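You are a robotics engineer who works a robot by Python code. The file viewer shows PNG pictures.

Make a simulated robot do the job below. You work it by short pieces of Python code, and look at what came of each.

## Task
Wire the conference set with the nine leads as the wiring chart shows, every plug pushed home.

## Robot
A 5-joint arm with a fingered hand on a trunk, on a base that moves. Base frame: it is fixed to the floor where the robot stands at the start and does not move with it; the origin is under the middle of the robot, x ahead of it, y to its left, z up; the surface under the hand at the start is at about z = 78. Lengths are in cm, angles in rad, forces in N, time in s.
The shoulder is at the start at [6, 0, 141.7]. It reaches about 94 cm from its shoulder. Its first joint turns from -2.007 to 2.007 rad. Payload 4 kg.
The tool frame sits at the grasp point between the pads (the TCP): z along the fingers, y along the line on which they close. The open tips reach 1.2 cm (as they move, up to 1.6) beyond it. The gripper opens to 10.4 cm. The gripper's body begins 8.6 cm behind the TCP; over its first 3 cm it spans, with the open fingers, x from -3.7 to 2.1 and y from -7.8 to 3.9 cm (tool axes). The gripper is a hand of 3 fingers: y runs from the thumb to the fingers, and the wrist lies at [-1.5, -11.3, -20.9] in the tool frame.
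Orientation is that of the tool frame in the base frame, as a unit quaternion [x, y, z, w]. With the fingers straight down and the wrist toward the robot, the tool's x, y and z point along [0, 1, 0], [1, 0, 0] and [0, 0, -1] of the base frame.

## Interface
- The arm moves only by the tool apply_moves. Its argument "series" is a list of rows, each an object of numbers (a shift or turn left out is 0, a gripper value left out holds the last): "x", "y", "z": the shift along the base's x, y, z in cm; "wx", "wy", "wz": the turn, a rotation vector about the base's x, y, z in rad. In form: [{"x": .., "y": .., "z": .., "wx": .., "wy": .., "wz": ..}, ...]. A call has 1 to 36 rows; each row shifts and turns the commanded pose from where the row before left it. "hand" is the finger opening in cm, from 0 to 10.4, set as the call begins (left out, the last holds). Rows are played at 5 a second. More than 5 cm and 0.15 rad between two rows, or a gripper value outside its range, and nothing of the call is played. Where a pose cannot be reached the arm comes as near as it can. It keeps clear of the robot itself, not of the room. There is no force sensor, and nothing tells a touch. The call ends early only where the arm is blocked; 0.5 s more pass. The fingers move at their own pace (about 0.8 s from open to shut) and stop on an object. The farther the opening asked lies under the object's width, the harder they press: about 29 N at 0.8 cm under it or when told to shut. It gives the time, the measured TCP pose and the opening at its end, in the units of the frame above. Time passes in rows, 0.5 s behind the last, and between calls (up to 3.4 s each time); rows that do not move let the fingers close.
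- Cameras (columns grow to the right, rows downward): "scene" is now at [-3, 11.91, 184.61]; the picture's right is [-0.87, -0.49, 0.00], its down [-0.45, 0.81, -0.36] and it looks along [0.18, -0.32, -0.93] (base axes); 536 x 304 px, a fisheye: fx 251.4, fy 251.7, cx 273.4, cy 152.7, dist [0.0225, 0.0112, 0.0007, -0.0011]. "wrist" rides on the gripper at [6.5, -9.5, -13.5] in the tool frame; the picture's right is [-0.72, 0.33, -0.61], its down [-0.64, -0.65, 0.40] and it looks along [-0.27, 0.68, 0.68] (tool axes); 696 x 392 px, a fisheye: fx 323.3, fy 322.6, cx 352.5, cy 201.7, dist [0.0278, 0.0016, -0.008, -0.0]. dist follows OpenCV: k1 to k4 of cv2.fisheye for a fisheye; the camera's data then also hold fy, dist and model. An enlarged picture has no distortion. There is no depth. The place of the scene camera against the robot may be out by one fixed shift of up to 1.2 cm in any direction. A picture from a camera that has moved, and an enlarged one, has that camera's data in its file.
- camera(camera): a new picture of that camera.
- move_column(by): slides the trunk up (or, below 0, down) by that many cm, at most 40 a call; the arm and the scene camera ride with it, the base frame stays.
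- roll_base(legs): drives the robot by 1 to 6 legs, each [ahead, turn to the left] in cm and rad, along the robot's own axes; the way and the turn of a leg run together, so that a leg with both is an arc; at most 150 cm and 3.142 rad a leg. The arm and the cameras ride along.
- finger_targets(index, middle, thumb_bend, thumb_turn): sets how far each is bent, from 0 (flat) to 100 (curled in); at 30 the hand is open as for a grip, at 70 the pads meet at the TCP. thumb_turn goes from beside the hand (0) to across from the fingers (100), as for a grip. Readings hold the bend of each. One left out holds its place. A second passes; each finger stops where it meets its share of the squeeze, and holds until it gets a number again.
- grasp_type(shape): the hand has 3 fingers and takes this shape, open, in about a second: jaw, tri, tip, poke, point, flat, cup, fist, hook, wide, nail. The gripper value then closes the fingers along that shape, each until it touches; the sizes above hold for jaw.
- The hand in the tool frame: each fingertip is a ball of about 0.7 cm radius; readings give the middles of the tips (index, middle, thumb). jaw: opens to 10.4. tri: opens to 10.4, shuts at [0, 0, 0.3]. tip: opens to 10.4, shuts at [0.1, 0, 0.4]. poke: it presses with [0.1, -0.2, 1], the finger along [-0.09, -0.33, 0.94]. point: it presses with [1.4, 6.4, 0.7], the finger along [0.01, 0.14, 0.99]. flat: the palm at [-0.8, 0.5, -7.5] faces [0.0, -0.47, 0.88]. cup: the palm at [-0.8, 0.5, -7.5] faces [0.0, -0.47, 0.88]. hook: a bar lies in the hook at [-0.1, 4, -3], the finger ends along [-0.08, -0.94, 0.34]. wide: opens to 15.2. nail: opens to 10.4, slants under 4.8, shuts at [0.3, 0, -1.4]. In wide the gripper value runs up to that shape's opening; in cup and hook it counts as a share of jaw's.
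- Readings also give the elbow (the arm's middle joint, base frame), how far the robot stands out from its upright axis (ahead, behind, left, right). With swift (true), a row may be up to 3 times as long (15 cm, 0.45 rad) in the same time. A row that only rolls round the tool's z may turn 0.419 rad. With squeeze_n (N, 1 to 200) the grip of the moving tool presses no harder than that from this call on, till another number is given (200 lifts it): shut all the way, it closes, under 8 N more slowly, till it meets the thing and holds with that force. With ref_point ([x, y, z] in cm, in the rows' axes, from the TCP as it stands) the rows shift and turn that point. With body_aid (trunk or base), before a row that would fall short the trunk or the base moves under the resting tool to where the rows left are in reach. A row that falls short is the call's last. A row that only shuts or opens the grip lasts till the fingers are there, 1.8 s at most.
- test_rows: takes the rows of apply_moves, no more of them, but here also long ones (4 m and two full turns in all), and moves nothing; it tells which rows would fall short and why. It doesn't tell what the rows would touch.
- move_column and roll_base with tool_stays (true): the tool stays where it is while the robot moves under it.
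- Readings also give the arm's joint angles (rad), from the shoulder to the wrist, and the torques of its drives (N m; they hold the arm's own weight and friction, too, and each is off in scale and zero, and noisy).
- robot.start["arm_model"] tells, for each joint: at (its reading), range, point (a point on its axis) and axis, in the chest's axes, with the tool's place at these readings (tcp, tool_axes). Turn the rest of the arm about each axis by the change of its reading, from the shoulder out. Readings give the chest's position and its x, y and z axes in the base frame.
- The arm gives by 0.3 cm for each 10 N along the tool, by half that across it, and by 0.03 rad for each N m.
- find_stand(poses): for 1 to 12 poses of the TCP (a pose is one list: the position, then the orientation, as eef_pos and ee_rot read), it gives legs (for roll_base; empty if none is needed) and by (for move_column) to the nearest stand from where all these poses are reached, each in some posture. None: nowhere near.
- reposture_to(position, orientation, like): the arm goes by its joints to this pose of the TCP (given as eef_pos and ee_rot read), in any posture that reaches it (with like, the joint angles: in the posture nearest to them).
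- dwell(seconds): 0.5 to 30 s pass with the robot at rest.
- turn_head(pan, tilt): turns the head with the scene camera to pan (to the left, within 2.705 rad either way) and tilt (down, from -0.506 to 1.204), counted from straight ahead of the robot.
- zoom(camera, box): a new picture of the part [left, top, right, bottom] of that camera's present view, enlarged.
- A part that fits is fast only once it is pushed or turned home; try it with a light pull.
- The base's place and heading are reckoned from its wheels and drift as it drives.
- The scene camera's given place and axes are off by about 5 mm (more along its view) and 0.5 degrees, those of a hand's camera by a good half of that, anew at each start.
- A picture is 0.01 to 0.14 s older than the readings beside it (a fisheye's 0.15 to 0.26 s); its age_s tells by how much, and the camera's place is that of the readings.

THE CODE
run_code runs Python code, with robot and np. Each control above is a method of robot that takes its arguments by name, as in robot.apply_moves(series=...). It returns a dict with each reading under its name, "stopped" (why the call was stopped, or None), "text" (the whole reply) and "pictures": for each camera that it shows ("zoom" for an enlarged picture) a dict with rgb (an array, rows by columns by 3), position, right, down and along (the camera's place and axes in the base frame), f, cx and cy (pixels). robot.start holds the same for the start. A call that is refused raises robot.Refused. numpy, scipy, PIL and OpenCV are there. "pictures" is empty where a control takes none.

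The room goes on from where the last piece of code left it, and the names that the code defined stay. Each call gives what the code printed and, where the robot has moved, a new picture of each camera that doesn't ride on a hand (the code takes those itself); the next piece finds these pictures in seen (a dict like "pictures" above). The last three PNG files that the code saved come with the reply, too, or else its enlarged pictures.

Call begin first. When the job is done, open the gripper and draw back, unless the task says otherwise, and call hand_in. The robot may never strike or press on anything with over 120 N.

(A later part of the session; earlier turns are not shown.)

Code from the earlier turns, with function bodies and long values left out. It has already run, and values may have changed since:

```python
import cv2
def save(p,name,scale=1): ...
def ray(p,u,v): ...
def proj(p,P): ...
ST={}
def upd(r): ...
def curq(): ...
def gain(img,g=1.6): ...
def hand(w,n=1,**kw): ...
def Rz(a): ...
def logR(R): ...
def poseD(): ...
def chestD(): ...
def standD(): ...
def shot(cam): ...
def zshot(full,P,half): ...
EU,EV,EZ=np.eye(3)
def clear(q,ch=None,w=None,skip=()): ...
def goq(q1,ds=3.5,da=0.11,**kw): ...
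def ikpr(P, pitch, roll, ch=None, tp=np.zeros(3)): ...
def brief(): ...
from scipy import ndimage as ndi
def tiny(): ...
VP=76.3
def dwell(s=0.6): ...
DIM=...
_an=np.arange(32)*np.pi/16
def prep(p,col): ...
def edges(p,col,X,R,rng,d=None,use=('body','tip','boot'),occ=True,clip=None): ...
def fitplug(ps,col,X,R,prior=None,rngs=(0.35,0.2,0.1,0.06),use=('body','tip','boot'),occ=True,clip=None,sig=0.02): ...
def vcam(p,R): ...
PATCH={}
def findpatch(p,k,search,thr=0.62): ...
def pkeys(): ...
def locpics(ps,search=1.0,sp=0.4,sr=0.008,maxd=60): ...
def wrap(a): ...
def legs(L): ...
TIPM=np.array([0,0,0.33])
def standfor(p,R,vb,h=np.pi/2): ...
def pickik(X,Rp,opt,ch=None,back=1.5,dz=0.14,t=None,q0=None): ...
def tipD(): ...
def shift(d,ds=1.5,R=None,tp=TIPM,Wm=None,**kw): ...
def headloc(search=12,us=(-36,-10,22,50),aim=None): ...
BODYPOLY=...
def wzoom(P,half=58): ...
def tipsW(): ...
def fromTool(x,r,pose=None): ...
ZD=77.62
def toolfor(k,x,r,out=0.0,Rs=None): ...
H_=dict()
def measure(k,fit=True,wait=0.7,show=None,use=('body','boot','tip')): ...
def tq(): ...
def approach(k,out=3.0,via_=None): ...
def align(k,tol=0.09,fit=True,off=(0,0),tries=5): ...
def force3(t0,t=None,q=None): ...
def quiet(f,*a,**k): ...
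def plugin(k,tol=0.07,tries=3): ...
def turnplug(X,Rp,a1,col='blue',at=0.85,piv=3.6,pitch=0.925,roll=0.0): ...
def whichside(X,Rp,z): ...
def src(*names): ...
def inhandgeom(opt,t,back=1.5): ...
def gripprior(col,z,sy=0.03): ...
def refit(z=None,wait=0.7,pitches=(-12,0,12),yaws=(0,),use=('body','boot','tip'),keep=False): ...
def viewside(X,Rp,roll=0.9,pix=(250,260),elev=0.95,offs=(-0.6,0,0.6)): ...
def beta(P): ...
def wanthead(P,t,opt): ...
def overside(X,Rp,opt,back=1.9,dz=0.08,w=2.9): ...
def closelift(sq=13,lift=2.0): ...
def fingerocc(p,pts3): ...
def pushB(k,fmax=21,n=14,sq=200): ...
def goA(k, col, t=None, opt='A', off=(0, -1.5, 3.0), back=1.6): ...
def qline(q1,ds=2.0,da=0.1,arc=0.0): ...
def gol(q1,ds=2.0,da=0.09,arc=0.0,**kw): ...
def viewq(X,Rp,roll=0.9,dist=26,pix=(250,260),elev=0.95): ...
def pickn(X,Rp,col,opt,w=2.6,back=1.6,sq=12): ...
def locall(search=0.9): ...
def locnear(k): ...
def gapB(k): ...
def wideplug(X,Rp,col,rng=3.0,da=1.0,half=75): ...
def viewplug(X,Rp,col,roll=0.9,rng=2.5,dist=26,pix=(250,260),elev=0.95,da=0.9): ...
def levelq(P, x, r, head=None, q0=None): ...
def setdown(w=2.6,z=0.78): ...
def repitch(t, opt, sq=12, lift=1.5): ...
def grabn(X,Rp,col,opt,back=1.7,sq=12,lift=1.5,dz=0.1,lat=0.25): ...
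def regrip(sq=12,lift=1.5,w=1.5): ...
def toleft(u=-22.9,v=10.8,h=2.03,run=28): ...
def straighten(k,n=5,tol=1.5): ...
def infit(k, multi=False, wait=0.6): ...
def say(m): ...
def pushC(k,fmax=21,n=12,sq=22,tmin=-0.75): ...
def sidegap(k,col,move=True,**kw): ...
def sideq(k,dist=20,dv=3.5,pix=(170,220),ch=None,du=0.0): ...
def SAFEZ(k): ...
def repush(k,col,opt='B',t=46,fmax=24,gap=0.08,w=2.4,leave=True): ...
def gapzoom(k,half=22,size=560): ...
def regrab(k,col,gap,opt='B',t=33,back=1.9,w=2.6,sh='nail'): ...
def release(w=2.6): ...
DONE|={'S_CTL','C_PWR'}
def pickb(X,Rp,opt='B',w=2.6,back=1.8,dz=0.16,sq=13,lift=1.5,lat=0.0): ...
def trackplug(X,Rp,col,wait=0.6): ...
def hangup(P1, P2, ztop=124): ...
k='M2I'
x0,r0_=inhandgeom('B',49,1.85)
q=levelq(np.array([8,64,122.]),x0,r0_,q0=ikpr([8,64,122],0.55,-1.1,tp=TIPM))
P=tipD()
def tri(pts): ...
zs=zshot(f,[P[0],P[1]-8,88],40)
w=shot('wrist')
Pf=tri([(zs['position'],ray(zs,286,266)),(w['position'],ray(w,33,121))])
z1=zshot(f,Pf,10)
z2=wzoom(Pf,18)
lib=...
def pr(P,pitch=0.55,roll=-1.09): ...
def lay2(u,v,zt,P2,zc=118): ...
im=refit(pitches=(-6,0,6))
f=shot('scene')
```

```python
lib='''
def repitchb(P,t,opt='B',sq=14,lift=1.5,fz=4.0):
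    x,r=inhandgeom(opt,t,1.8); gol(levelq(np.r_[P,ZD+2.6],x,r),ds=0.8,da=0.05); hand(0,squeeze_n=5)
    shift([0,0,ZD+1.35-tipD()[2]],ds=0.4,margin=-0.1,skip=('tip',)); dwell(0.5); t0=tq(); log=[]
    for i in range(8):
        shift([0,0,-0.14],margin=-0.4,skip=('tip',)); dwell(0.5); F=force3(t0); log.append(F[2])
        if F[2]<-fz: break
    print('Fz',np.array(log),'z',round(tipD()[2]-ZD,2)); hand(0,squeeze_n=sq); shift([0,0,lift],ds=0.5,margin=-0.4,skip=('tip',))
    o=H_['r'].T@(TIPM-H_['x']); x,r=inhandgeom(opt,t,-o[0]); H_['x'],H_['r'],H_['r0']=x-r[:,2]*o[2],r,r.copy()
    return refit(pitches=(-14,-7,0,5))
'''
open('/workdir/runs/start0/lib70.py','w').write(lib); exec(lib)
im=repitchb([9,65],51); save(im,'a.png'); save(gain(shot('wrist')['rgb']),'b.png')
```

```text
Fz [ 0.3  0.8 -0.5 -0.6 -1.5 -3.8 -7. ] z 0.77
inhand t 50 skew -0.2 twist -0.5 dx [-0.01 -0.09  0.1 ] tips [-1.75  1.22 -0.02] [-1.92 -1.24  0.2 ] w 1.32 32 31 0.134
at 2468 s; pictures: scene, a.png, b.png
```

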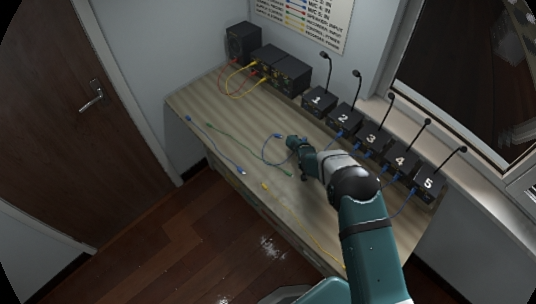

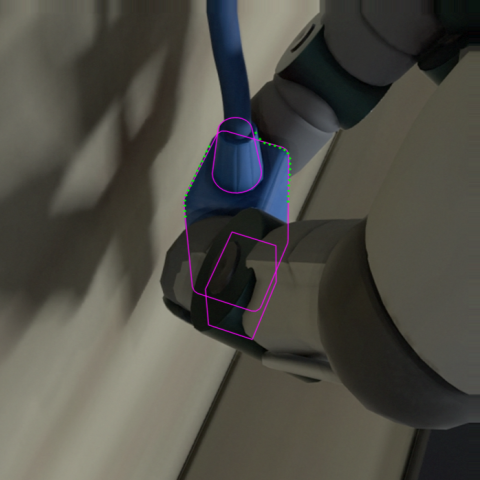

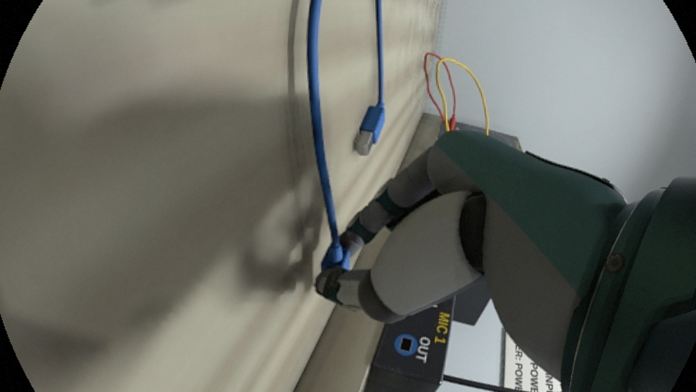

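```python
approach(k,3.2); im=refit(pitches=(-4,0,4)); H_['r0']=H_['r'].copy(); m=measure(k); save(np.hstack([im,m['im']]),'a.png'); save(gain(shot('wrist')['rgb']),'b.png'); brief()
```

```text
inhand t 48 skew -0.1 twist -0.4 dx [-0.    0.01  0.07] tips [-1.75  1.22 -0.03] [-1.92 -1.24  0.19] w 1.32 32 32 0.084
M2I du -0.10 dz 0.37 depth -1.92 gap 3.28 | yaw 2.0 pitch 1.0 roll 1.1 | slip [ 0.  0. -0.] n 32 0.097 loc 2 0.02 [-0.11 -0.33 -0.1 ] w 1.32
t 2472.4 tcp [13.83 71.23 85.63] q [-0.977  1.216  1.26  -0.361 -1.087] w 1.32 stand [67.048 11.349  1.413] z 118.11
at 2472 s; pictures: scene, a.png, b.png
```

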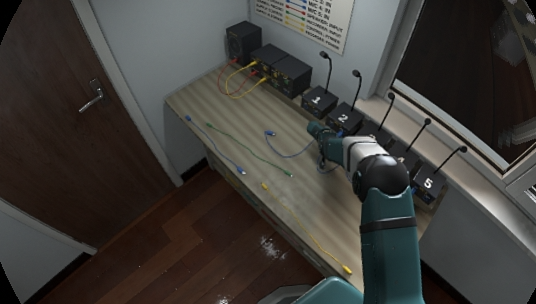

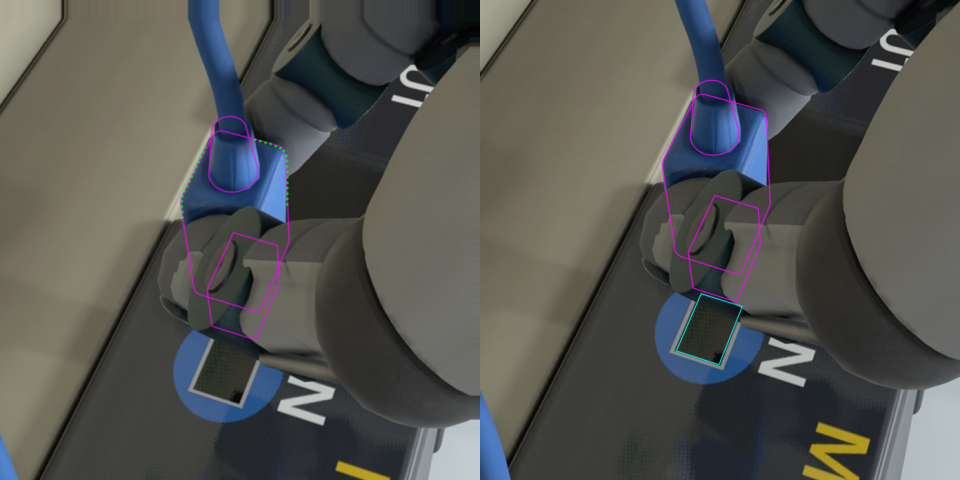

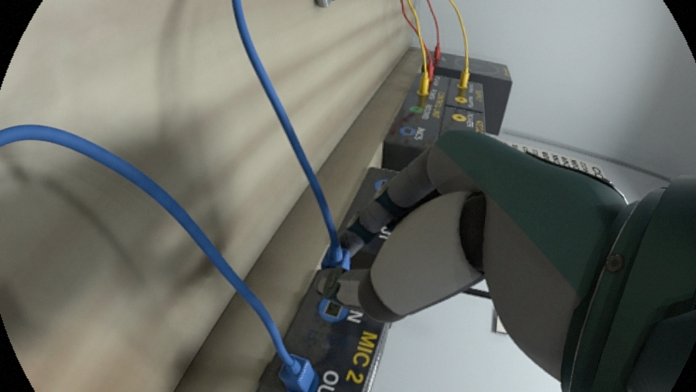

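```python
lib='''
def locall(search=0.9,maxw=4):
    f=vcam(*poseD()); pts=[]
    for kk in pkeys():
        P=PATCH[kk]['P']; d=P-f['position']; n=np.linalg.norm(d)
        if n>48 or d@f['along']<0.3*n or d[1]/n<0.2: continue
        x=proj(f,P)
        if 8<x[0]<688 and 8<x[1]<386 and cv2.pointPolygonTest(BODYPOLY,tuple(map(float,x)),False)<0: pts.append((x,1/n))
    zs=[]; C=[np.array([x,y],float) for x in range(110,600,40) for y in (95,145,195,245,298)]
    while pts and len(zs)<maxw:
        sc=[sum(w*(1-0.3*np.abs(x-c).max()/95) for x,w in pts if np.abs(x-c)[0]<75 and (np.abs(x-c)[1]<75 or (c[1]>290 and x[1]>290))) for c in C]; c=C[int(np.argmax(sc))]
        if max(sc)<=0: break
        zs.append(wzoom(c,94)); pts=[(x,w) for x,w in pts if not(np.abs(x-c)[0]<75 and (np.abs(x-c)[1]<75 or (c[1]>290 and x[1]>290)))]
    return locpics(zs,search) if zs else None
'''
open('/workdir/runs/start0/lib71.py','w').write(lib); exec(lib)
m=measure(k); m=plugin(k,tries=1); print(m.get('fail'),force3(H_['t0'])); save(np.hstack([m['im0'],m['im']]),'a.png')
```

```text
M2I du -0.10 dz 0.37 depth -1.92 gap 3.28 | yaw 2.1 pitch 1.2 roll 1.2 | slip [-0.  0.  0.] n 32 0.104 loc 25 0.04 [-0.1  -0.33 -0.11] w 1.32
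M2I aligned (array([-0.  , -0.17, -0.  ]), array([ 0.6, -0. ,  0.7])) entered [-0.01  0.08  0.15] F 3.4 fit 31 0.166 loc 28
True [ 1.2 -1.8  1.6]
at 2481 s; pictures: scene, a.png
```

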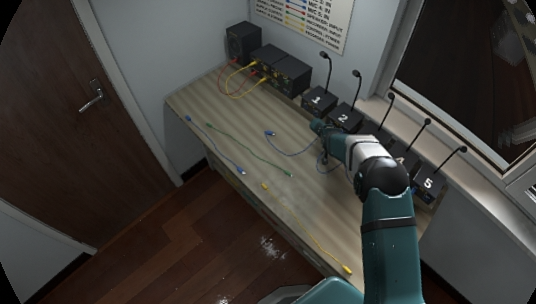

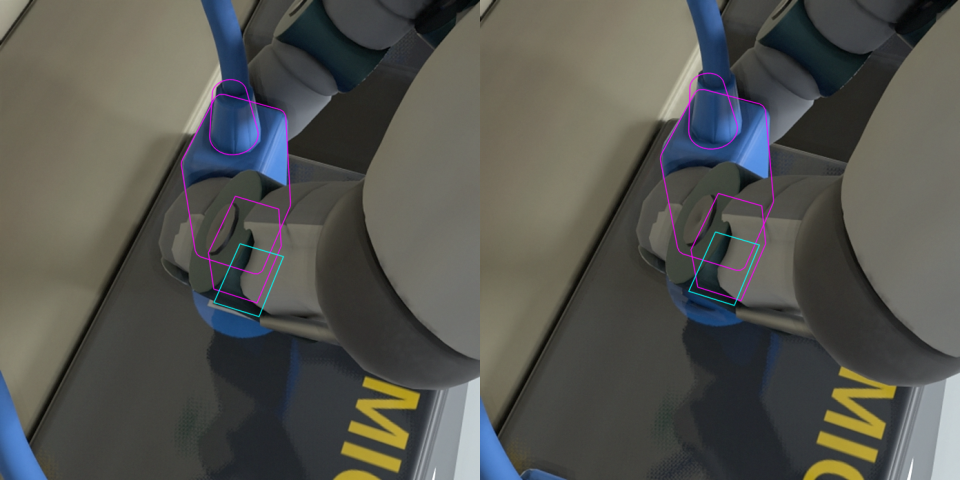

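```python
dwell(0.6); X,Rp=fromTool(H_['x'],H_['r']); z=wzoom(X-Rp[:,0]*2.6,30); im=refit(pitches=(-4,0,4,8)); X,Rp=fromTool(H_['x'],H_['r'])
def wire(z,X,Rp,img=None,c=(0,255,255)):
    d=DIM['blue']; o=gain(z['rgb']).copy() if img is None else img; L,W,Hh=d['L'],d['W']/2,d['H']/2; V={(a,b,e):X+Rp@np.array([-L*a,W*b,Hh*e]) for a in(0,1) for b in(-1,1) for e in(-1,1)}
    ln=lambda p,q:cv2.line(o,tuple((proj(z,p)*16).astype(int)),tuple((proj(z,q)*16).astype(int)),c,1,cv2.LINE_AA,4)
    for a in V:
        for b in V:
            if a<b and sum(i!=j for i,j in zip(a,b))==1: ln(V[a],V[b])
    for xx,rr in((-L,d['b0']),(-L-d['bl'],d['b1'])):
        P=X+np.stack([xx+0*_an,rr*np.cos(_an),rr*np.sin(_an)],1)@Rp.T; cv2.polylines(o,[(proj(z,P)*16).astype(np.int32)],True,c,1,cv2.LINE_AA,4)
    return o
save(np.hstack([gain(z['rgb']),wire(z,X,Rp)]),'a.png'); f=shot('scene'); zs=zshot(f,X+Rp[:,0],16); save(gain(zs['rgb']),'b.png')
```

```text
inhand t 47 skew 0.3 twist 0.1 dx [ 0.23  0.03 -0.01] tips [-1.97  1.3  -0.02] [-1.88 -1.22  0.22] w 1.22 32 27 0.074
at 2482 s; pictures: scene, a.png, b.png
```

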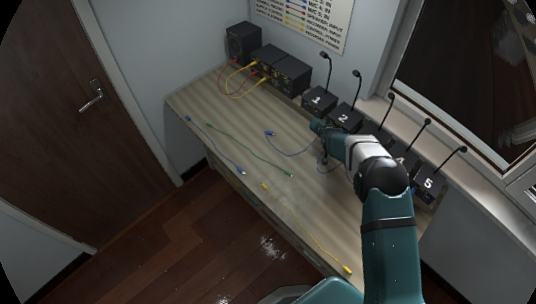

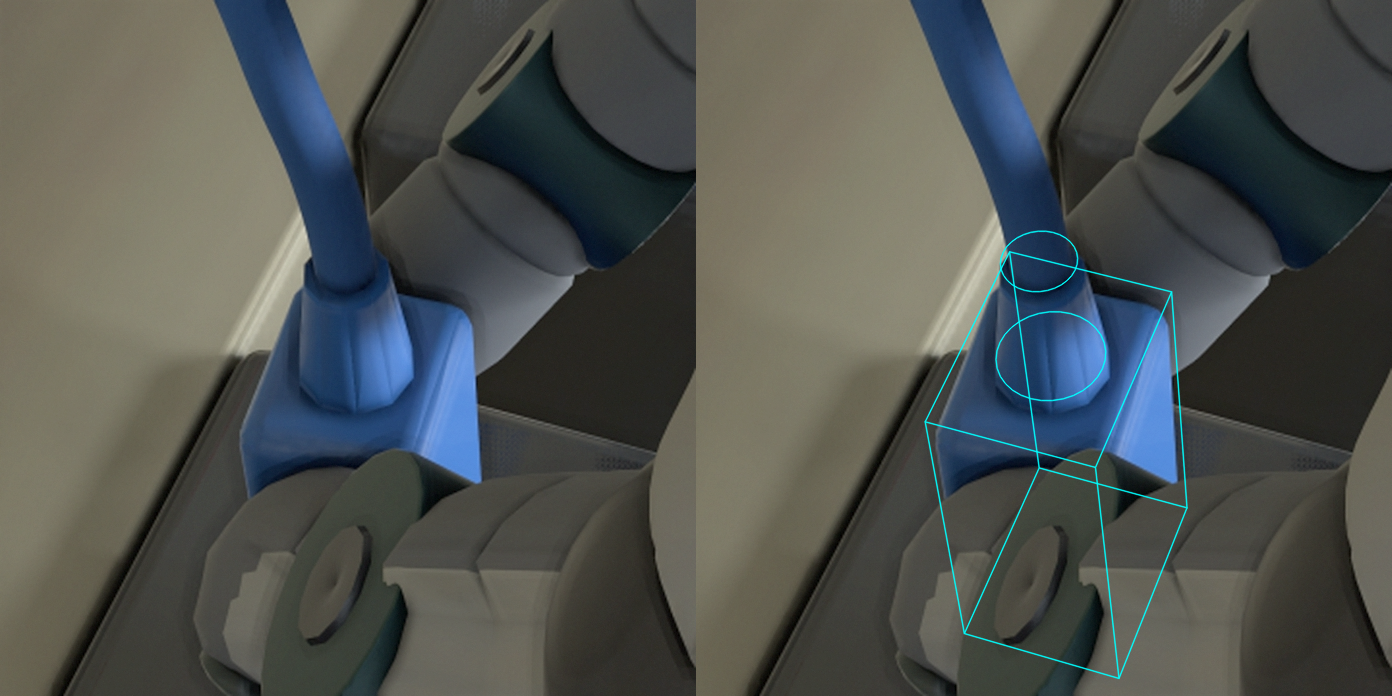

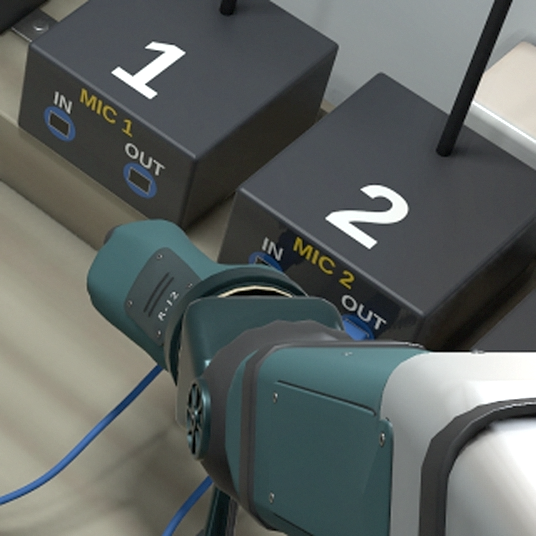

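```python
lib='''
if '_edges0' not in globals(): _edges0=edges
def inner(p,col,X,R,rng):
    d=DIM[col]; S,G=prep(p,col); c=R.T@(p['position']-X); L=d['L']; a0=np.arctan2(c[2],c[1]); ppc=p['f']/((X-p['position'])@p['along']); Q=[]
    if c[0]>-L-3: return []
    cir=lambda x,r,a:np.array([x,r*np.cos(a),r*np.sin(a)])
    for a in a0+np.linspace(-1.1,1.1,11): Q.append((cir(-L,d['b0'],a),cir(-L,d['b0'],a+0.05)))
    for a in a0+np.linspace(-0.9,0.9,6): Q.append((cir(-L-d['bl'],d['b1'],a),cir(-L-d['bl'],d['b1'],a+0.05)))
    rho=np.hypot(c[1],c[2]); k=(d['b0']-d['b1'])/d['bl']; da=np.arccos(np.clip((d['b0']+k*(c[0]+L))/rho,-1,1))
    for sg in(-1,1):
        for s in np.linspace(0.1,0.9,8): f=lambda s:cir(-L-d['bl']*s,d['b0']+(d['b1']-d['b0'])*s,a0+sg*da); Q.append((f(s),f(s+0.05)))
    P=np.array([q[0] for q in Q]); M=proj(p,X+P@R.T); T=proj(p,X+np.array([q[1] for q in Q])@R.T)-M; N=np.stack([T[:,1],-T[:,0]],1); N/=np.linalg.norm(N,axis=1)[:,None]
    ok=~fingerocc(p,X+P@R.T); rp=max(min(rng,0.16)*ppc,3.0); ts=np.arange(-rp,rp+0.01,0.5); XY=M[:,None]+ts[None,:,None]*N[:,None]
    dg=np.abs(np.gradient(ndi.map_coordinates(G,[XY[...,1],XY[...,0]],order=1,mode='nearest'),0.5,axis=1)); wt=np.exp(-0.5*(ts/rp*1.1)**2); out=[]
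    for i in range(len(Q)):
        j=(dg[i]*wt).argmax()
        if ok[i] and 0<j<len(ts)-1 and dg[i,j]>0.35: out.append(dict(k='body' if i<11 or i>16 else 'boot',m=M[i]+ts[j]*N[i],n=N[i],P=P[i],ppc=ppc))
    return out
def edges(p,col,X,R,rng,d=None,use=('body','tip','boot'),occ=True,clip=None):
    e=_edges0(p,col,X,R,rng,d,use,occ,clip)
    if d is None and p['cam']=='wrist' and 'r' in H_ and H_['r'][0,0]<0 and col=='blue' and ST['grip_width']<2.0: e=e+inner(p,col,X,R,rng)
    return e
'''
open('/workdir/runs/start0/lib72.py','w').write(lib); exec(lib)
p,R=z['tool']; X,Rp=fromTool(H_['x'],H_['r'],z['tool']); gp=gripprior('blue',z); ims=[]
for sc in (1,0.25):
    X1,R1,info=fitplug([z],'blue',X,Rp,lambda X,R:gp(X,R)*[1,1,1,sc],rngs=(0.2,0.15,0.1,0.06),use=('body','boot'))
    print(sc,(Rp.T@(X1-X)).round(2),np.degrees(logR(Rp.T@R1)).round(1),'tip',(Rp.T@(X1+R1[:,0]*1.36-X-Rp[:,0]*1.36)).round(2),info['n'],info['inl'],info['rms'])
    o=wire(z,X1,R1)
    for e in info['E'][0]: cv2.circle(o,tuple(np.round(e['m']).astype(int)),2,(255,255,0),-1)
    ims.append(o[150:600,150:600])
save(cv2.resize(np.hstack(ims),None,fx=1.6,fy=1.6),'a.png')
```

```text
1 [ 0.01 -0.02  0.01] [-0.  -0.3 -0.4] tip [ 0.01 -0.03  0.02] 64 49 0.114
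0.25 [ 0.01 -0.02  0.01] [ 0.  -0.2 -0.3] tip [ 0.01 -0.02  0.01] 63 48 0.12
at 2482 s; pictures: a.png
```

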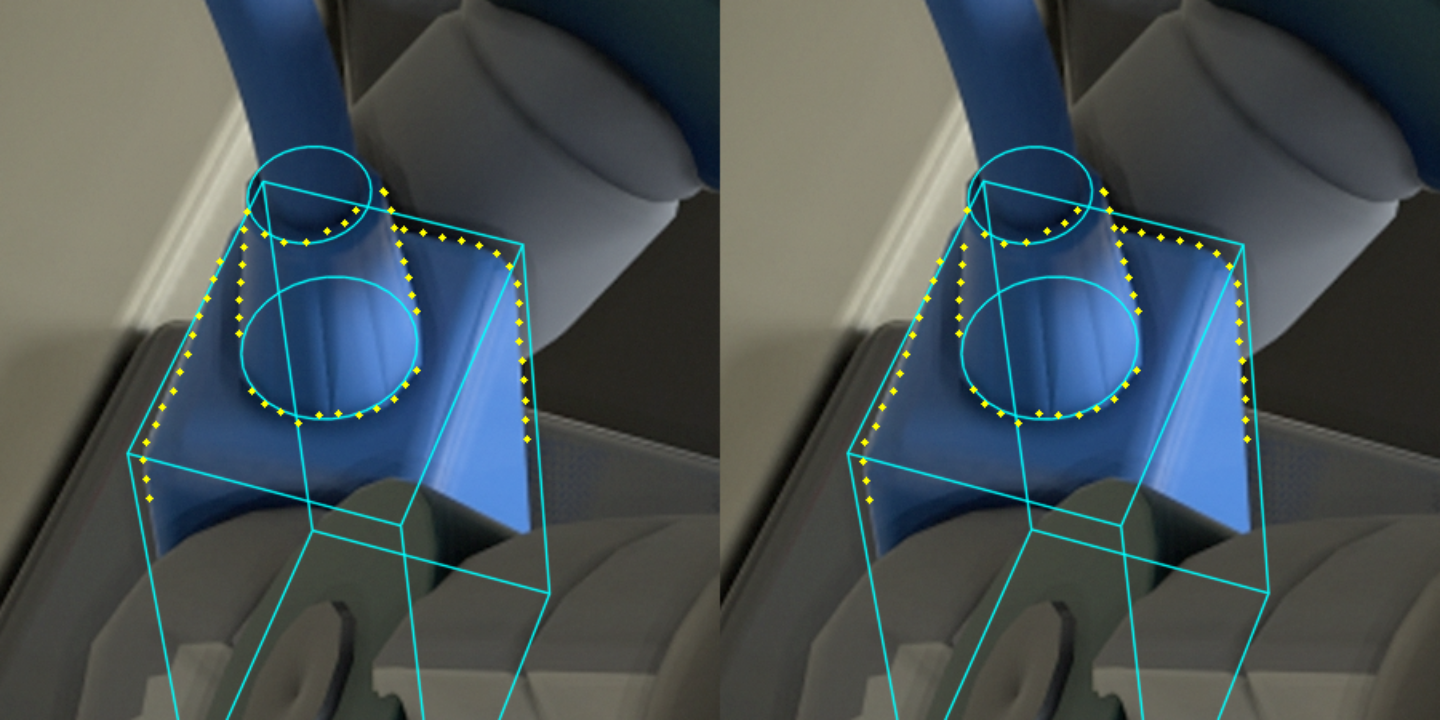

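```python
lib='''
def plugin2(k,off=(0,0),n=10,goal=0.42):
    m=quiet(align,k,0.07,True,off); im0=m['im']; log=[]; off=np.array([off[0],0,off[1]]); m['F3']=np.zeros(3)
    for i in range(n):
        e=m['e']-off; log.append((*e.round(2).tolist(),*m['ang'][:2].round(0).tolist(),*m['F3'].tolist()))
        if e[1]>goal or m['F3'][1]>6: break
        bad=max(abs(e[0]),abs(e[2]))>0.1 and e[1]<0.25; g=0.8 if e[1]<0.25 else 0.3
        shift([-g*e[0],0.05 if bad else 0.2,-g*e[2]],ds=0.2,margin=-0.1); m=quiet(measure,k,use=('body','boot') if H_['r'][0,0]<0 and H_['col']=='blue' else ('body','boot','tip')); m['F3']=force3(H_['t0'])
    print(k,'du depth dz yaw pitch F',*log,sep='\\n   '); m['im0']=im0
    if m['e'][1]<0.24: m['fail']=True; shift([0,-0.6,0],ds=0.3,margin=-0.1)
    return m
'''
open('/workdir/runs/start0/lib73.py','w').write(lib); exec(lib)
H_['r0']=H_['r'].copy(); m=plugin2(k); print(m.get('fail')); save(np.hstack([m['im0'],m['im']]),'a.png')
```

```text
Traceback (most recent call last):
  File "code214", line 14, in <module>
    H_['r0']=H_['r'].copy(); m=plugin2(k); print(m.get('fail')); save(np.hstack([m['im0'],m['im']]),'a.png')
                               ~~~~~~~^^^
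RuntimeError: no landmarks
at 2484 s; pictures: scene, 3700_zoom.png, 3703_zoom.png, 3704_zoom.png
```

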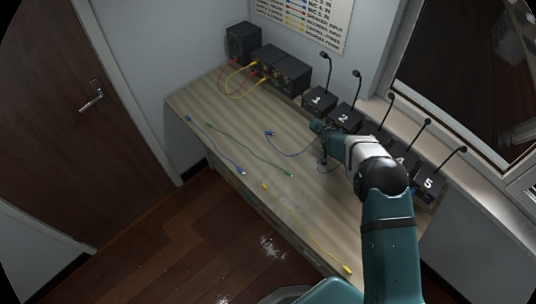

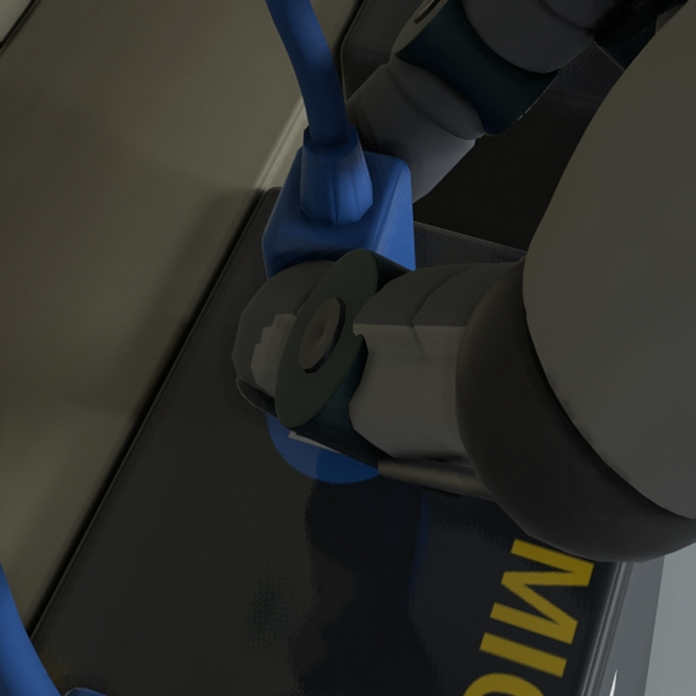

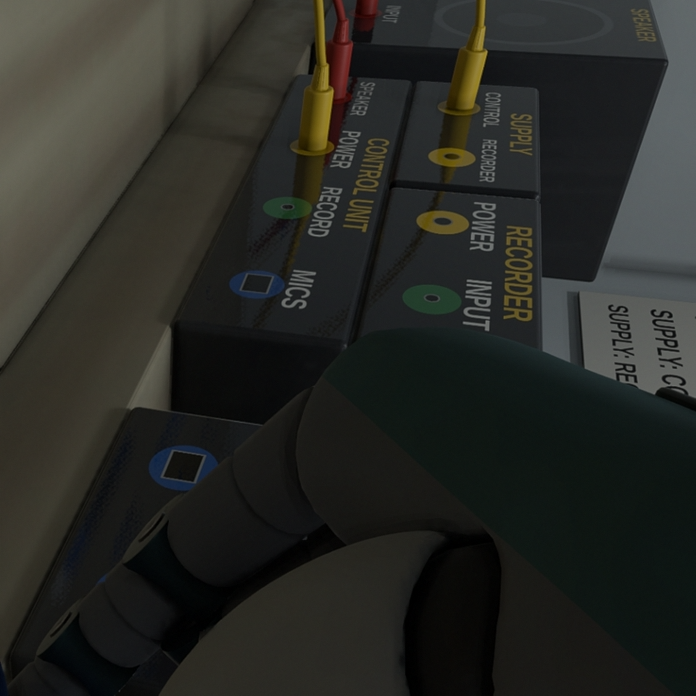

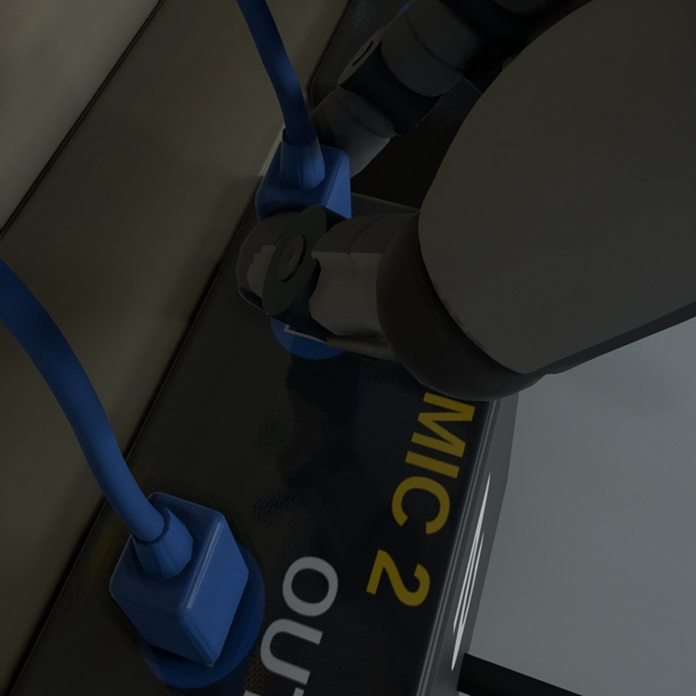

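```python
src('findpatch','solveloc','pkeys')
zs=[wzoom(np.array([430,145.]),94),wzoom(np.array([350,298.]),94)]
for p in zs:
    os_=[o for o in (findpatch(p,kk,0.9) for kk in pkeys() if np.linalg.norm(PATCH[kk]['P']-p['position'])<60) if o]
    print(len(os_),[(o.get('k'),(o['Q']-o['P'])[[0,2]].round(2).tolist()) for o in os_])
print(locall()); tiny()
```

```text
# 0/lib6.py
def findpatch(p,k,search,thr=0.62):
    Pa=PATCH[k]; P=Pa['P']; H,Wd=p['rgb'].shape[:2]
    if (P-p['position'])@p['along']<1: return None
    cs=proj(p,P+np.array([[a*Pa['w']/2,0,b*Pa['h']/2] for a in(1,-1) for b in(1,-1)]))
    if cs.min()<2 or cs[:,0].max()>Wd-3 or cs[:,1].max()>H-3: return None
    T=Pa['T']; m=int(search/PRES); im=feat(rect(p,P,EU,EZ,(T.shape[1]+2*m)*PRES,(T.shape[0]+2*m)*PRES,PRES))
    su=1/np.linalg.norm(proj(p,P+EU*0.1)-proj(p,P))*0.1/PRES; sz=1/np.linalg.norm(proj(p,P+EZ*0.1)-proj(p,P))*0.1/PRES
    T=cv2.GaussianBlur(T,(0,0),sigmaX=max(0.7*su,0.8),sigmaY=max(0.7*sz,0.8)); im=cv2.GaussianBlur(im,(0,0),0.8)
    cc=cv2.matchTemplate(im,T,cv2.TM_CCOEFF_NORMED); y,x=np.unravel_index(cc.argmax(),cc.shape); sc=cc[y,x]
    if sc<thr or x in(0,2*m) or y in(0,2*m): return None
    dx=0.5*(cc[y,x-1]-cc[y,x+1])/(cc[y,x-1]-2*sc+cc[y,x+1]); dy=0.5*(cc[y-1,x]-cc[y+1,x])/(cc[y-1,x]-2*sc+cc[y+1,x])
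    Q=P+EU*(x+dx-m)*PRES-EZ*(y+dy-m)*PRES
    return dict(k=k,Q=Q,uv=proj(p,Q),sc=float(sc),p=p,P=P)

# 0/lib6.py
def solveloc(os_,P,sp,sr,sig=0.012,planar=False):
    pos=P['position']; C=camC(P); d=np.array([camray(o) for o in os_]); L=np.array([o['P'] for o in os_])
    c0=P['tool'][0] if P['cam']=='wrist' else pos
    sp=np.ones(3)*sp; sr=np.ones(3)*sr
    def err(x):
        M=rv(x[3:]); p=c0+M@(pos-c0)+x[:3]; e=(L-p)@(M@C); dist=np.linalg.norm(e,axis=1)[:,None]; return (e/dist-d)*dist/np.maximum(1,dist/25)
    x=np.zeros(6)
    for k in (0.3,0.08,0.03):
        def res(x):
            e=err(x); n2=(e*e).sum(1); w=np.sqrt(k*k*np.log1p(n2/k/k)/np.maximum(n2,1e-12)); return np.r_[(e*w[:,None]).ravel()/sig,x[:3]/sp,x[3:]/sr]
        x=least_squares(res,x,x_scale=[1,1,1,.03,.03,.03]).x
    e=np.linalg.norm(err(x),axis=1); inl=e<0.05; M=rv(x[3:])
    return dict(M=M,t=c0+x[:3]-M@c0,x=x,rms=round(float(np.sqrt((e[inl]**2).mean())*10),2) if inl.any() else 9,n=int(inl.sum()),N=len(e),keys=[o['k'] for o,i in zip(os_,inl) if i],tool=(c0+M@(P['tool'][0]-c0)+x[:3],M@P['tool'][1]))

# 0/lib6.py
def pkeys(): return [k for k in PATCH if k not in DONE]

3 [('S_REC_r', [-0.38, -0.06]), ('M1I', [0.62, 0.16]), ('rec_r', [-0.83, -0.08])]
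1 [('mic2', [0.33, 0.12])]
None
at 2484 s; pictures: t.png
```

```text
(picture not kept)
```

```python
t_=open('/workdir/runs/start0/lib71.py').read().replace("    return locpics(zs,search) if zs else None\n","""    if not zs: return None
    pm,Rm=fkD(curq()); best=None; o=H_.get('lcoff')
    for tool,s in ([((pm+o[0],o[1]@Rm),0.7)] if o else [])+[(zs[0]['tool'],search),((pm,Rm),1.5),(zs[0]['tool'],2.0)]:
        lc=locpics([corr(z,dict(M=None,tool=tool)) for z in zs],s)
        if lc and (best is None or lc['n']>best['n']): best=lc
        if best and best['n']>=5: break
    if best: H_['lcoff']=(best['tool'][0]-pm,best['tool'][1]@Rm.T)
    return best
""")
open('/workdir/runs/start0/lib74.py','w').write(t_); exec(t_)
m=measure(k,use=('body','boot')); print(m['lc']['keys']); m=plugin2(k); print(m.get('fail')); save(np.hstack([m['im0'],m['im']]),'a.png')
```

```text
M2I du 0.03 dz -0.07 depth -0.43 gap 1.79 | yaw 0.3 pitch -0.8 roll 1.2 | slip [-0.03 -0.01 -0.04] n 67 0.106 loc 27 0.06 [-0.07 -0.28  0.11] w 1.23
['C_SPK_r', 'C_PWR_l', 'C_PWR_r', 'C_REC', 'C_REC_l', 'C_REC_r', 'C_MIC', 'C_MIC_l', 'C_MIC_r', 'S_CTL_r', 'S_REC', 'S_REC_l', 'S_REC_r', 'R_PWR', 'R_PWR_l', 'R_PWR_r', 'R_IN', 'R_IN_l', 'R_IN_r', 'M1I', 'sup_l', 'sup_r', 'rec_l', 'rec_r', 'cu_l', 'cu_r', 'mic2']
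M2I
   du depth dz yaw pitch F
   (0.05, -0.22, -0.02, 1.0, -1.0, 0.0, 0.0, 0.0)
   (-0.04, -0.15, -0.07, 1.0, -1.0, 0.1, -0.3, 0.4)
   (0.05, 0.07, 0.01, 0.0, -1.0, 0.2, -0.5, 0.5)
   (-0.06, 0.3, 0.04, -0.0, -1.0, 0.4, -0.2, 0.8)
   (-0.01, 0.32, 0.06, 1.0, -1.0, 1.2, 1.0, 0.4)
   (0.02, 0.36, 0.08, 1.0, -0.0, 1.7, 2.1, 0.5)
   (0.02, 0.48, 0.07, 1.0, 1.0, 1.4, 4.9, -0.3)
None
at 2495 s; pictures: scene, a.png
```

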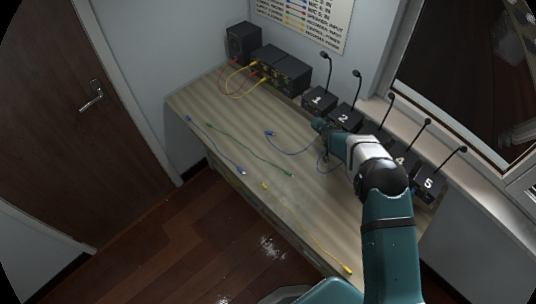

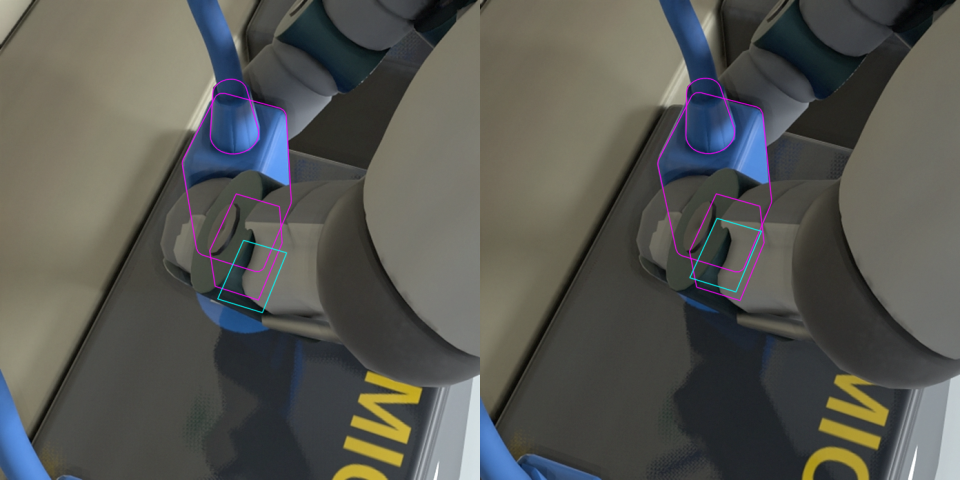

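```python
m=pushC(k,fmax=22,sq=200,tmin=-0.95); save(m['im'],'a.png')
```

```text
push
   (0.87, -1.66, 3.0, -1.0, 1.5, 3.6, -0.1, 1.21)
   (0.68, -1.7, 1.0, 0.0, 0.9, 6.7, -0.1, 0.99)
   (0.57, -1.64, -0.0, 1.0, 0.7, 9.6, -0.4, 1.0)
   (0.17, -1.65, -0.0, 1.0, 1.6, 9.8, -0.8, 0.99)
   (0.06, -1.64, 0.0, -1.0, 0.8, 11.3, 1.2, 0.99)
   (0.0, -1.69, -1.0, -0.0, 0.4, 17.4, 0.1, 1.04)
at 2503 s; pictures: scene, a.png
```

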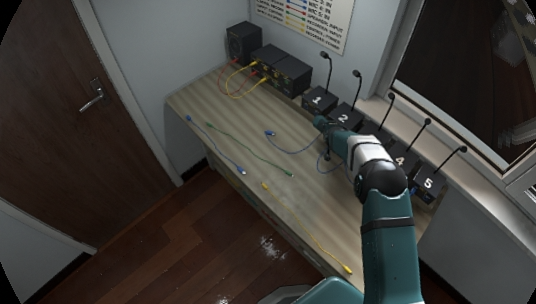

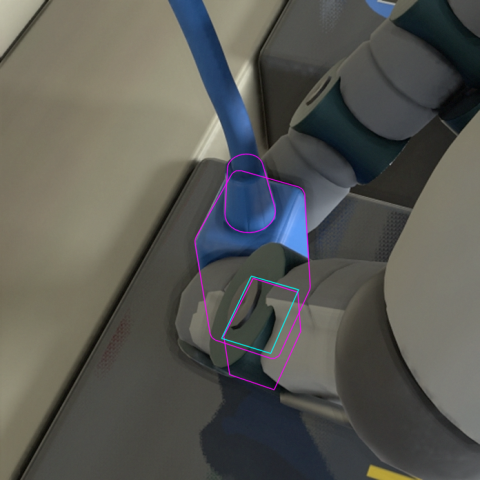

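```python
release(); DONE.add(k); dwell(0.5); a=gain(shot('wrist')['rgb']); gol(pr([8,60,92],0.8,-0.3),ds=1.5)
Xb,Rb,im=viewplug(np.array([3,62,ZD+.6]),Rz(np.radians(80)),'blue',rng=4,da=0.9,roll=-0.3); z=wzoom(Xb-Rb[:,0],58); Xb,Rb,sb,im2=whichside(Xb,Rb,z); save(np.hstack([im,im2]),'a.png'); save(np.vstack([a,gain(shot('wrist')['rgb'])]),'b.png')
```

```text
plug [ 7.57 57.51 78.22] heading 24.3 seed 0.23 22 22 0.069
flat 0.5 0.5 [ 7.62 57.84 78.21] heading 27.2
at 2513 s; pictures: scene, a.png, b.png
```

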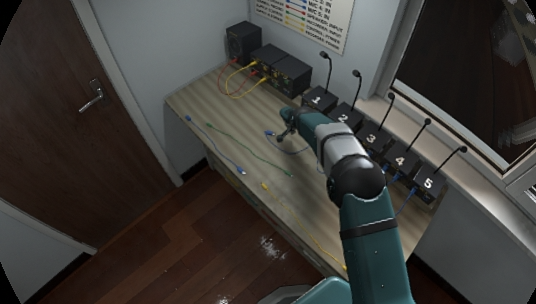

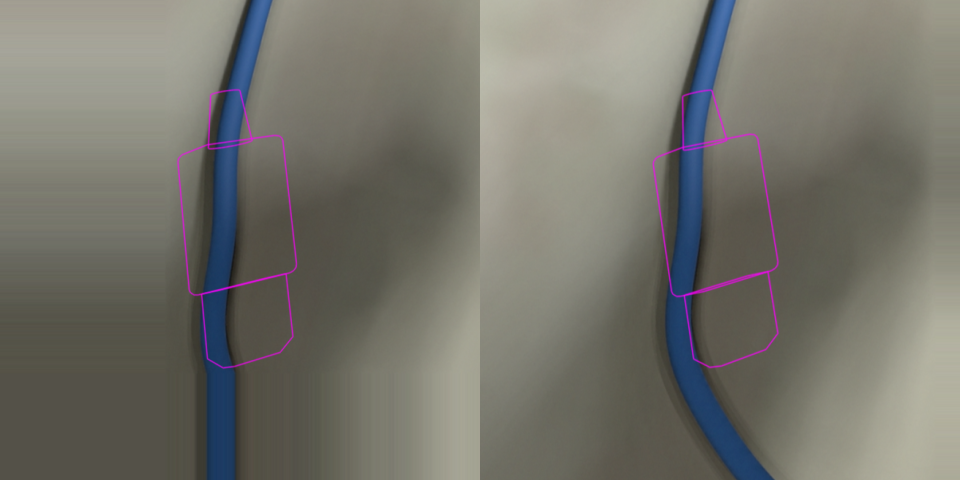

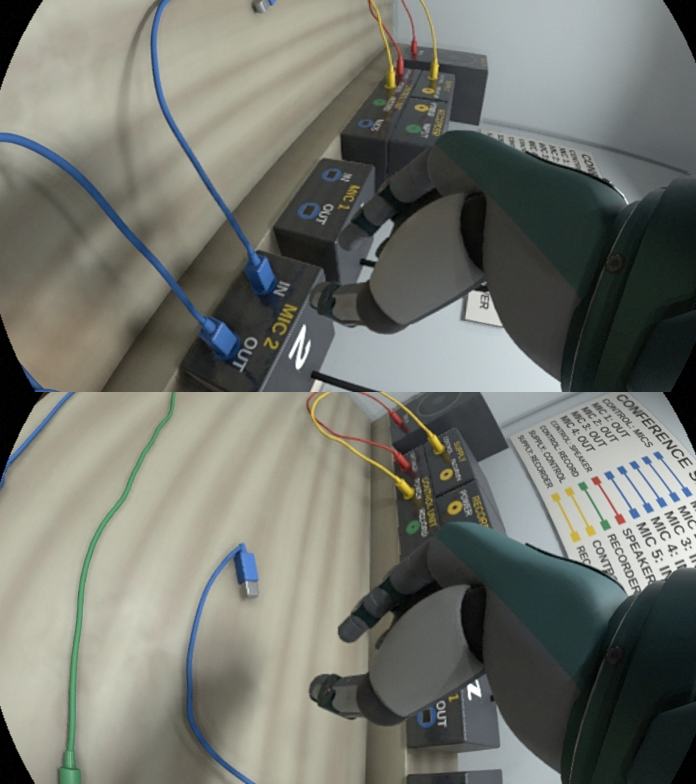

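```python
def onplane(p,x,y,z=None):
    d=ray(p,x,y); z=ZD+0.6 if z is None else z; return p['position']+d*(z-p['position'][2])/d[2]
w=shot('wrist'); A=onplane(w,242,155); B=onplane(w,250,191); h=np.arctan2(*(B-A)[[1,0]]); print(A.round(1),B.round(1),np.degrees(h))
Xb,Rb,im=viewplug(B,Rz(h),'blue',rng=1.5,da=0.4,roll=-0.3); z=wzoom(Xb-Rb[:,0],58); Xb,Rb,sb,im2=whichside(Xb,Rb,z); save(np.hstack([im,im2]),'a.png')
```

```text
[-6.2 58.  78.2] [-3.3 59.6 78.2] 30.248459857986784
plug [-3.19 59.6  78.26] heading 27.6 seed 0.92 81 78 0.054
flat 0.99 0.78 [-3.19 59.6  78.27] heading 27.5
at 2516 s; pictures: scene, a.png
```

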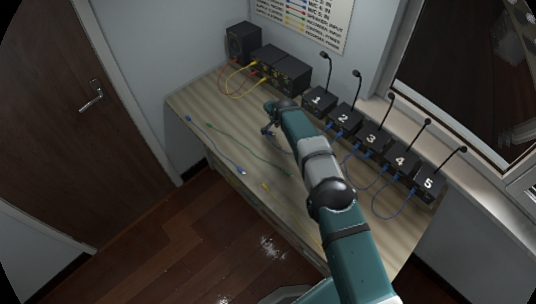

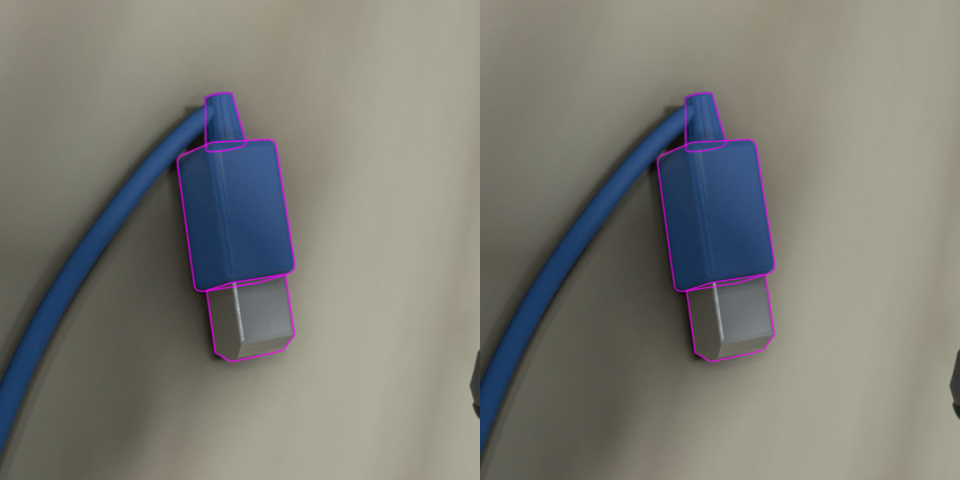

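```python
lib='''
def sidestep(u,v,run=26):
    s=standD(); du=u-s[0]; run=max(run,abs(du)*1.6); a=np.arctan2(run,-du/2)
    legs([[0,wrap(a-s[2])],[-np.hypot(run,du/2),0]]); s=standD(); d=np.array([u,v])-s[:2]; legs([[0,wrap(np.arctan2(d[1],d[0])-s[2])],[np.linalg.norm(d)-6,0]])
    aim=[np.clip(u*0.5,-10,25),VP,86]; headloc(search=6,aim=aim); s=standD(); legs([[(v-s[1])/np.sin(s[2]),0]]); headloc(search=2,aim=aim)
def tuck(q0=0.9):
    p=tipD()
    if p[2]<97: shift([0,min(0,62-p[1]),97-p[2]],ds=2.5,Wm=np.eye(3)*0.5)
    q=curq(); a=np.array([q[0],0.4,2.45,-0.45,0.0]); goq(a); a[0]=q0; goq(a)
'''
open('/workdir/runs/start0/lib75.py','w').write(lib); exec(lib)
k='M1O'; x,r=inhandgeom('B',49,1.8); p,R=toolfor(k,x,r,0.8); us=standfor(p,R,11.3,1.73)[0]; print(us); tuck(0.7); sidestep(us,11.3); brief(); print(standfor(p,R,standD()[1],standD()[2])); tiny()
```

```text
59.008930670374255
headloc (20.6, 6.9, -0.5, 0.2, 0.01) 75 75 0.04 moved [-0.15  -0.205 -0.01 ] stand [59.84   4.149  1.733]
headloc (20.5, 0, 0.0, -0.2, 0.0) 71 71 0.04 moved [-0.011  0.05  -0.001] stand [58.646 11.518  1.733]
t 2536.8 tcp [78.82 55.68 95.32] q [ 0.698  0.391  2.45  -0.44   0.   ] w 2.71 stand [58.646 11.518  1.733] z 118.28
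(np.float64(58.81486260736049), np.float64(58.241880622125954), np.float64(100.17701762017296))
at 2537 s; pictures: scene, t.png
```

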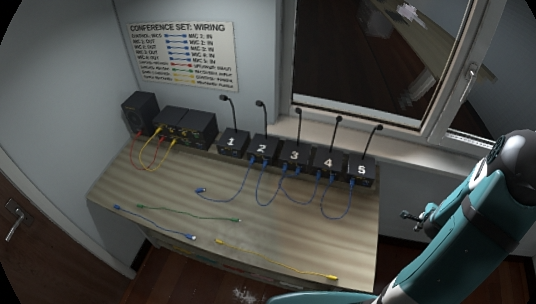

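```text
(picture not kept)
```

```python
a=curq(); a[0]=-0.75; goq(a); Xb,Rb,im0=viewplug(Xb,Rb,'blue',rng=1.0,da=0.1,roll=-0.3)
h=wanthead(Xb+[-4,2,0],49,'B'); print(np.degrees(h)); X1,R1=turnplug(Xb,Rb,h+0.04,piv=3.5); hand(2.8)
Xb,Rb,im=viewplug(X1,R1,'blue',rng=2.0,da=0.6,roll=-0.3); save(np.hstack([im0,im]),'a.png'); print(pickik(Xb,Rb,'B',back=1.8))
```

```text
plug [-3.34 59.37 78.21] heading 27.3 seed 0.92 84 80 0.035
104.0
plug [-6.04 60.1  78.28] heading 80.2 seed 0.94 105 99 0.064
(array([-0.846,  1.42 ,  0.859,  0.154, -0.497]), np.float64(1.6663855716717833e-12), np.float64(18.091164127116127), array([0., 0., 0.]))
at 2557 s; pictures: scene, a.png
```

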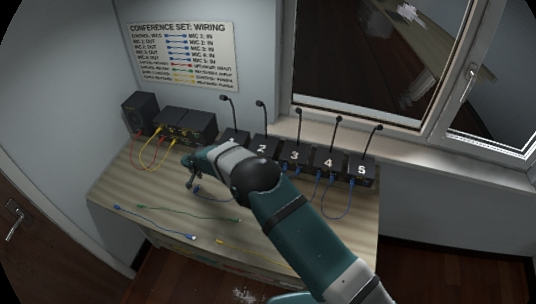

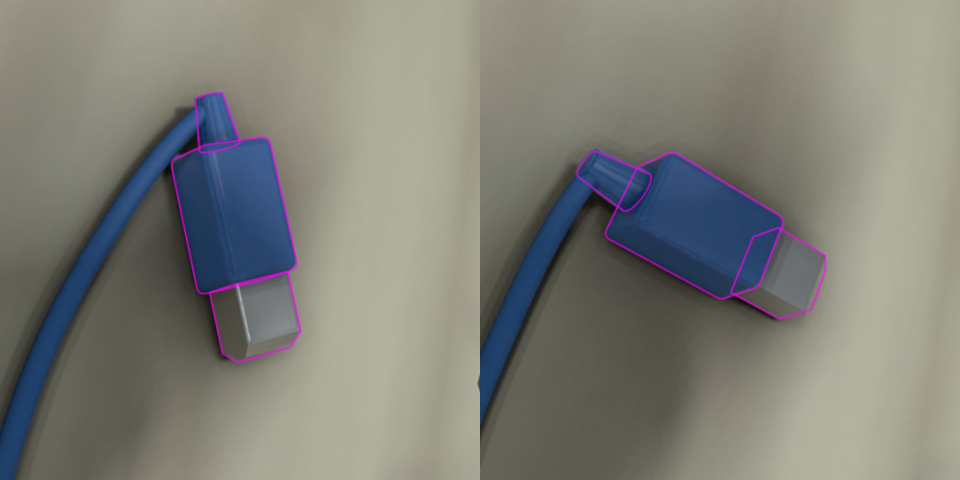

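```python
h=wanthead(Xb+[-1,0,0],49,'B'); X1,R1=turnplug(Xb,Rb,h+0.1,piv=3.0); hand(2.8)
Xb,Rb,im=viewplug(X1,R1,'blue',rng=2.0,da=0.5,roll=-0.5); save(im,'a.png'); print(np.degrees(h),pickik(Xb,Rb,'B',back=1.8))
```

```text
plug [-7.25 59.68 78.25] heading 97.2 seed 0.95 102 99 0.061
104.0 (array([-0.874,  1.385,  1.03 , -0.139, -0.876]), np.float64(6.304596735788778e-13), np.float64(35.818531433714426), array([0., 0., 0.]))
at 2567 s; pictures: scene, a.png
```

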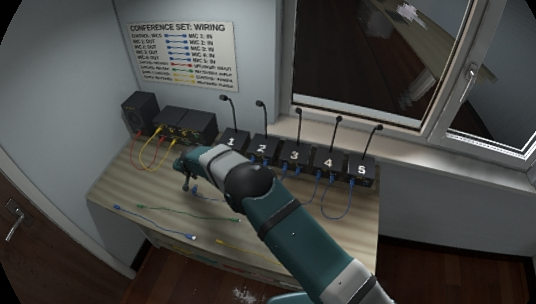

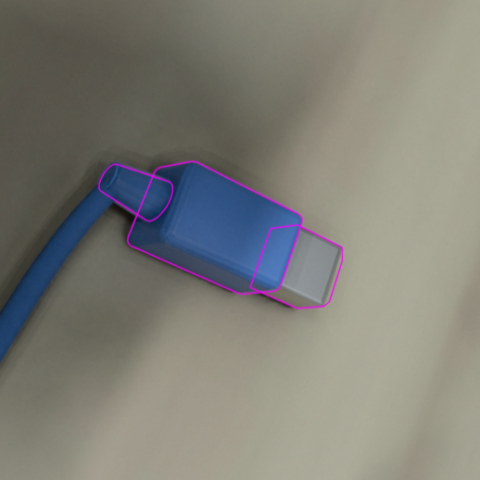

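```python
ims=pickb(Xb,Rb,w=2.7,back=1.85,sq=13); ims.append(repitchb([-2,64],51)); save(np.hstack(ims),'a.png'); save(gain(shot('wrist')['rgb']),'b.png')
```

```text
grasp t 36.1 err 0.0 hover [ 1.  -1.   2.4] 0.93 clear (1.33, 'f', 'desk')
t 36 Fz [ 0.9  0.7 -0.5 -2.2] tips [-1.54  2.14 -0.1 ] [-1.71 -1.99  0.13] 50 0.058
inhand t 37 skew -0.5 twist -0.3 dx [ 0.04 -0.13  0.  ] tips [-1.76  1.31 -0.03] [-1.67 -1.31  0.16] w 1.09 69 64 0.082
Fz [ 1.4 -0.7 -3.2 -2.3 -5.3] z 0.85
inhand t 46 skew -0.6 twist -1.5 dx [-0.05 -0.21  0.17] tips [-1.6   1.22 -0.  ] [-1.66 -1.22  0.03] w 0.86 69 55 0.128
at 2597 s; pictures: scene, a.png, b.png
```

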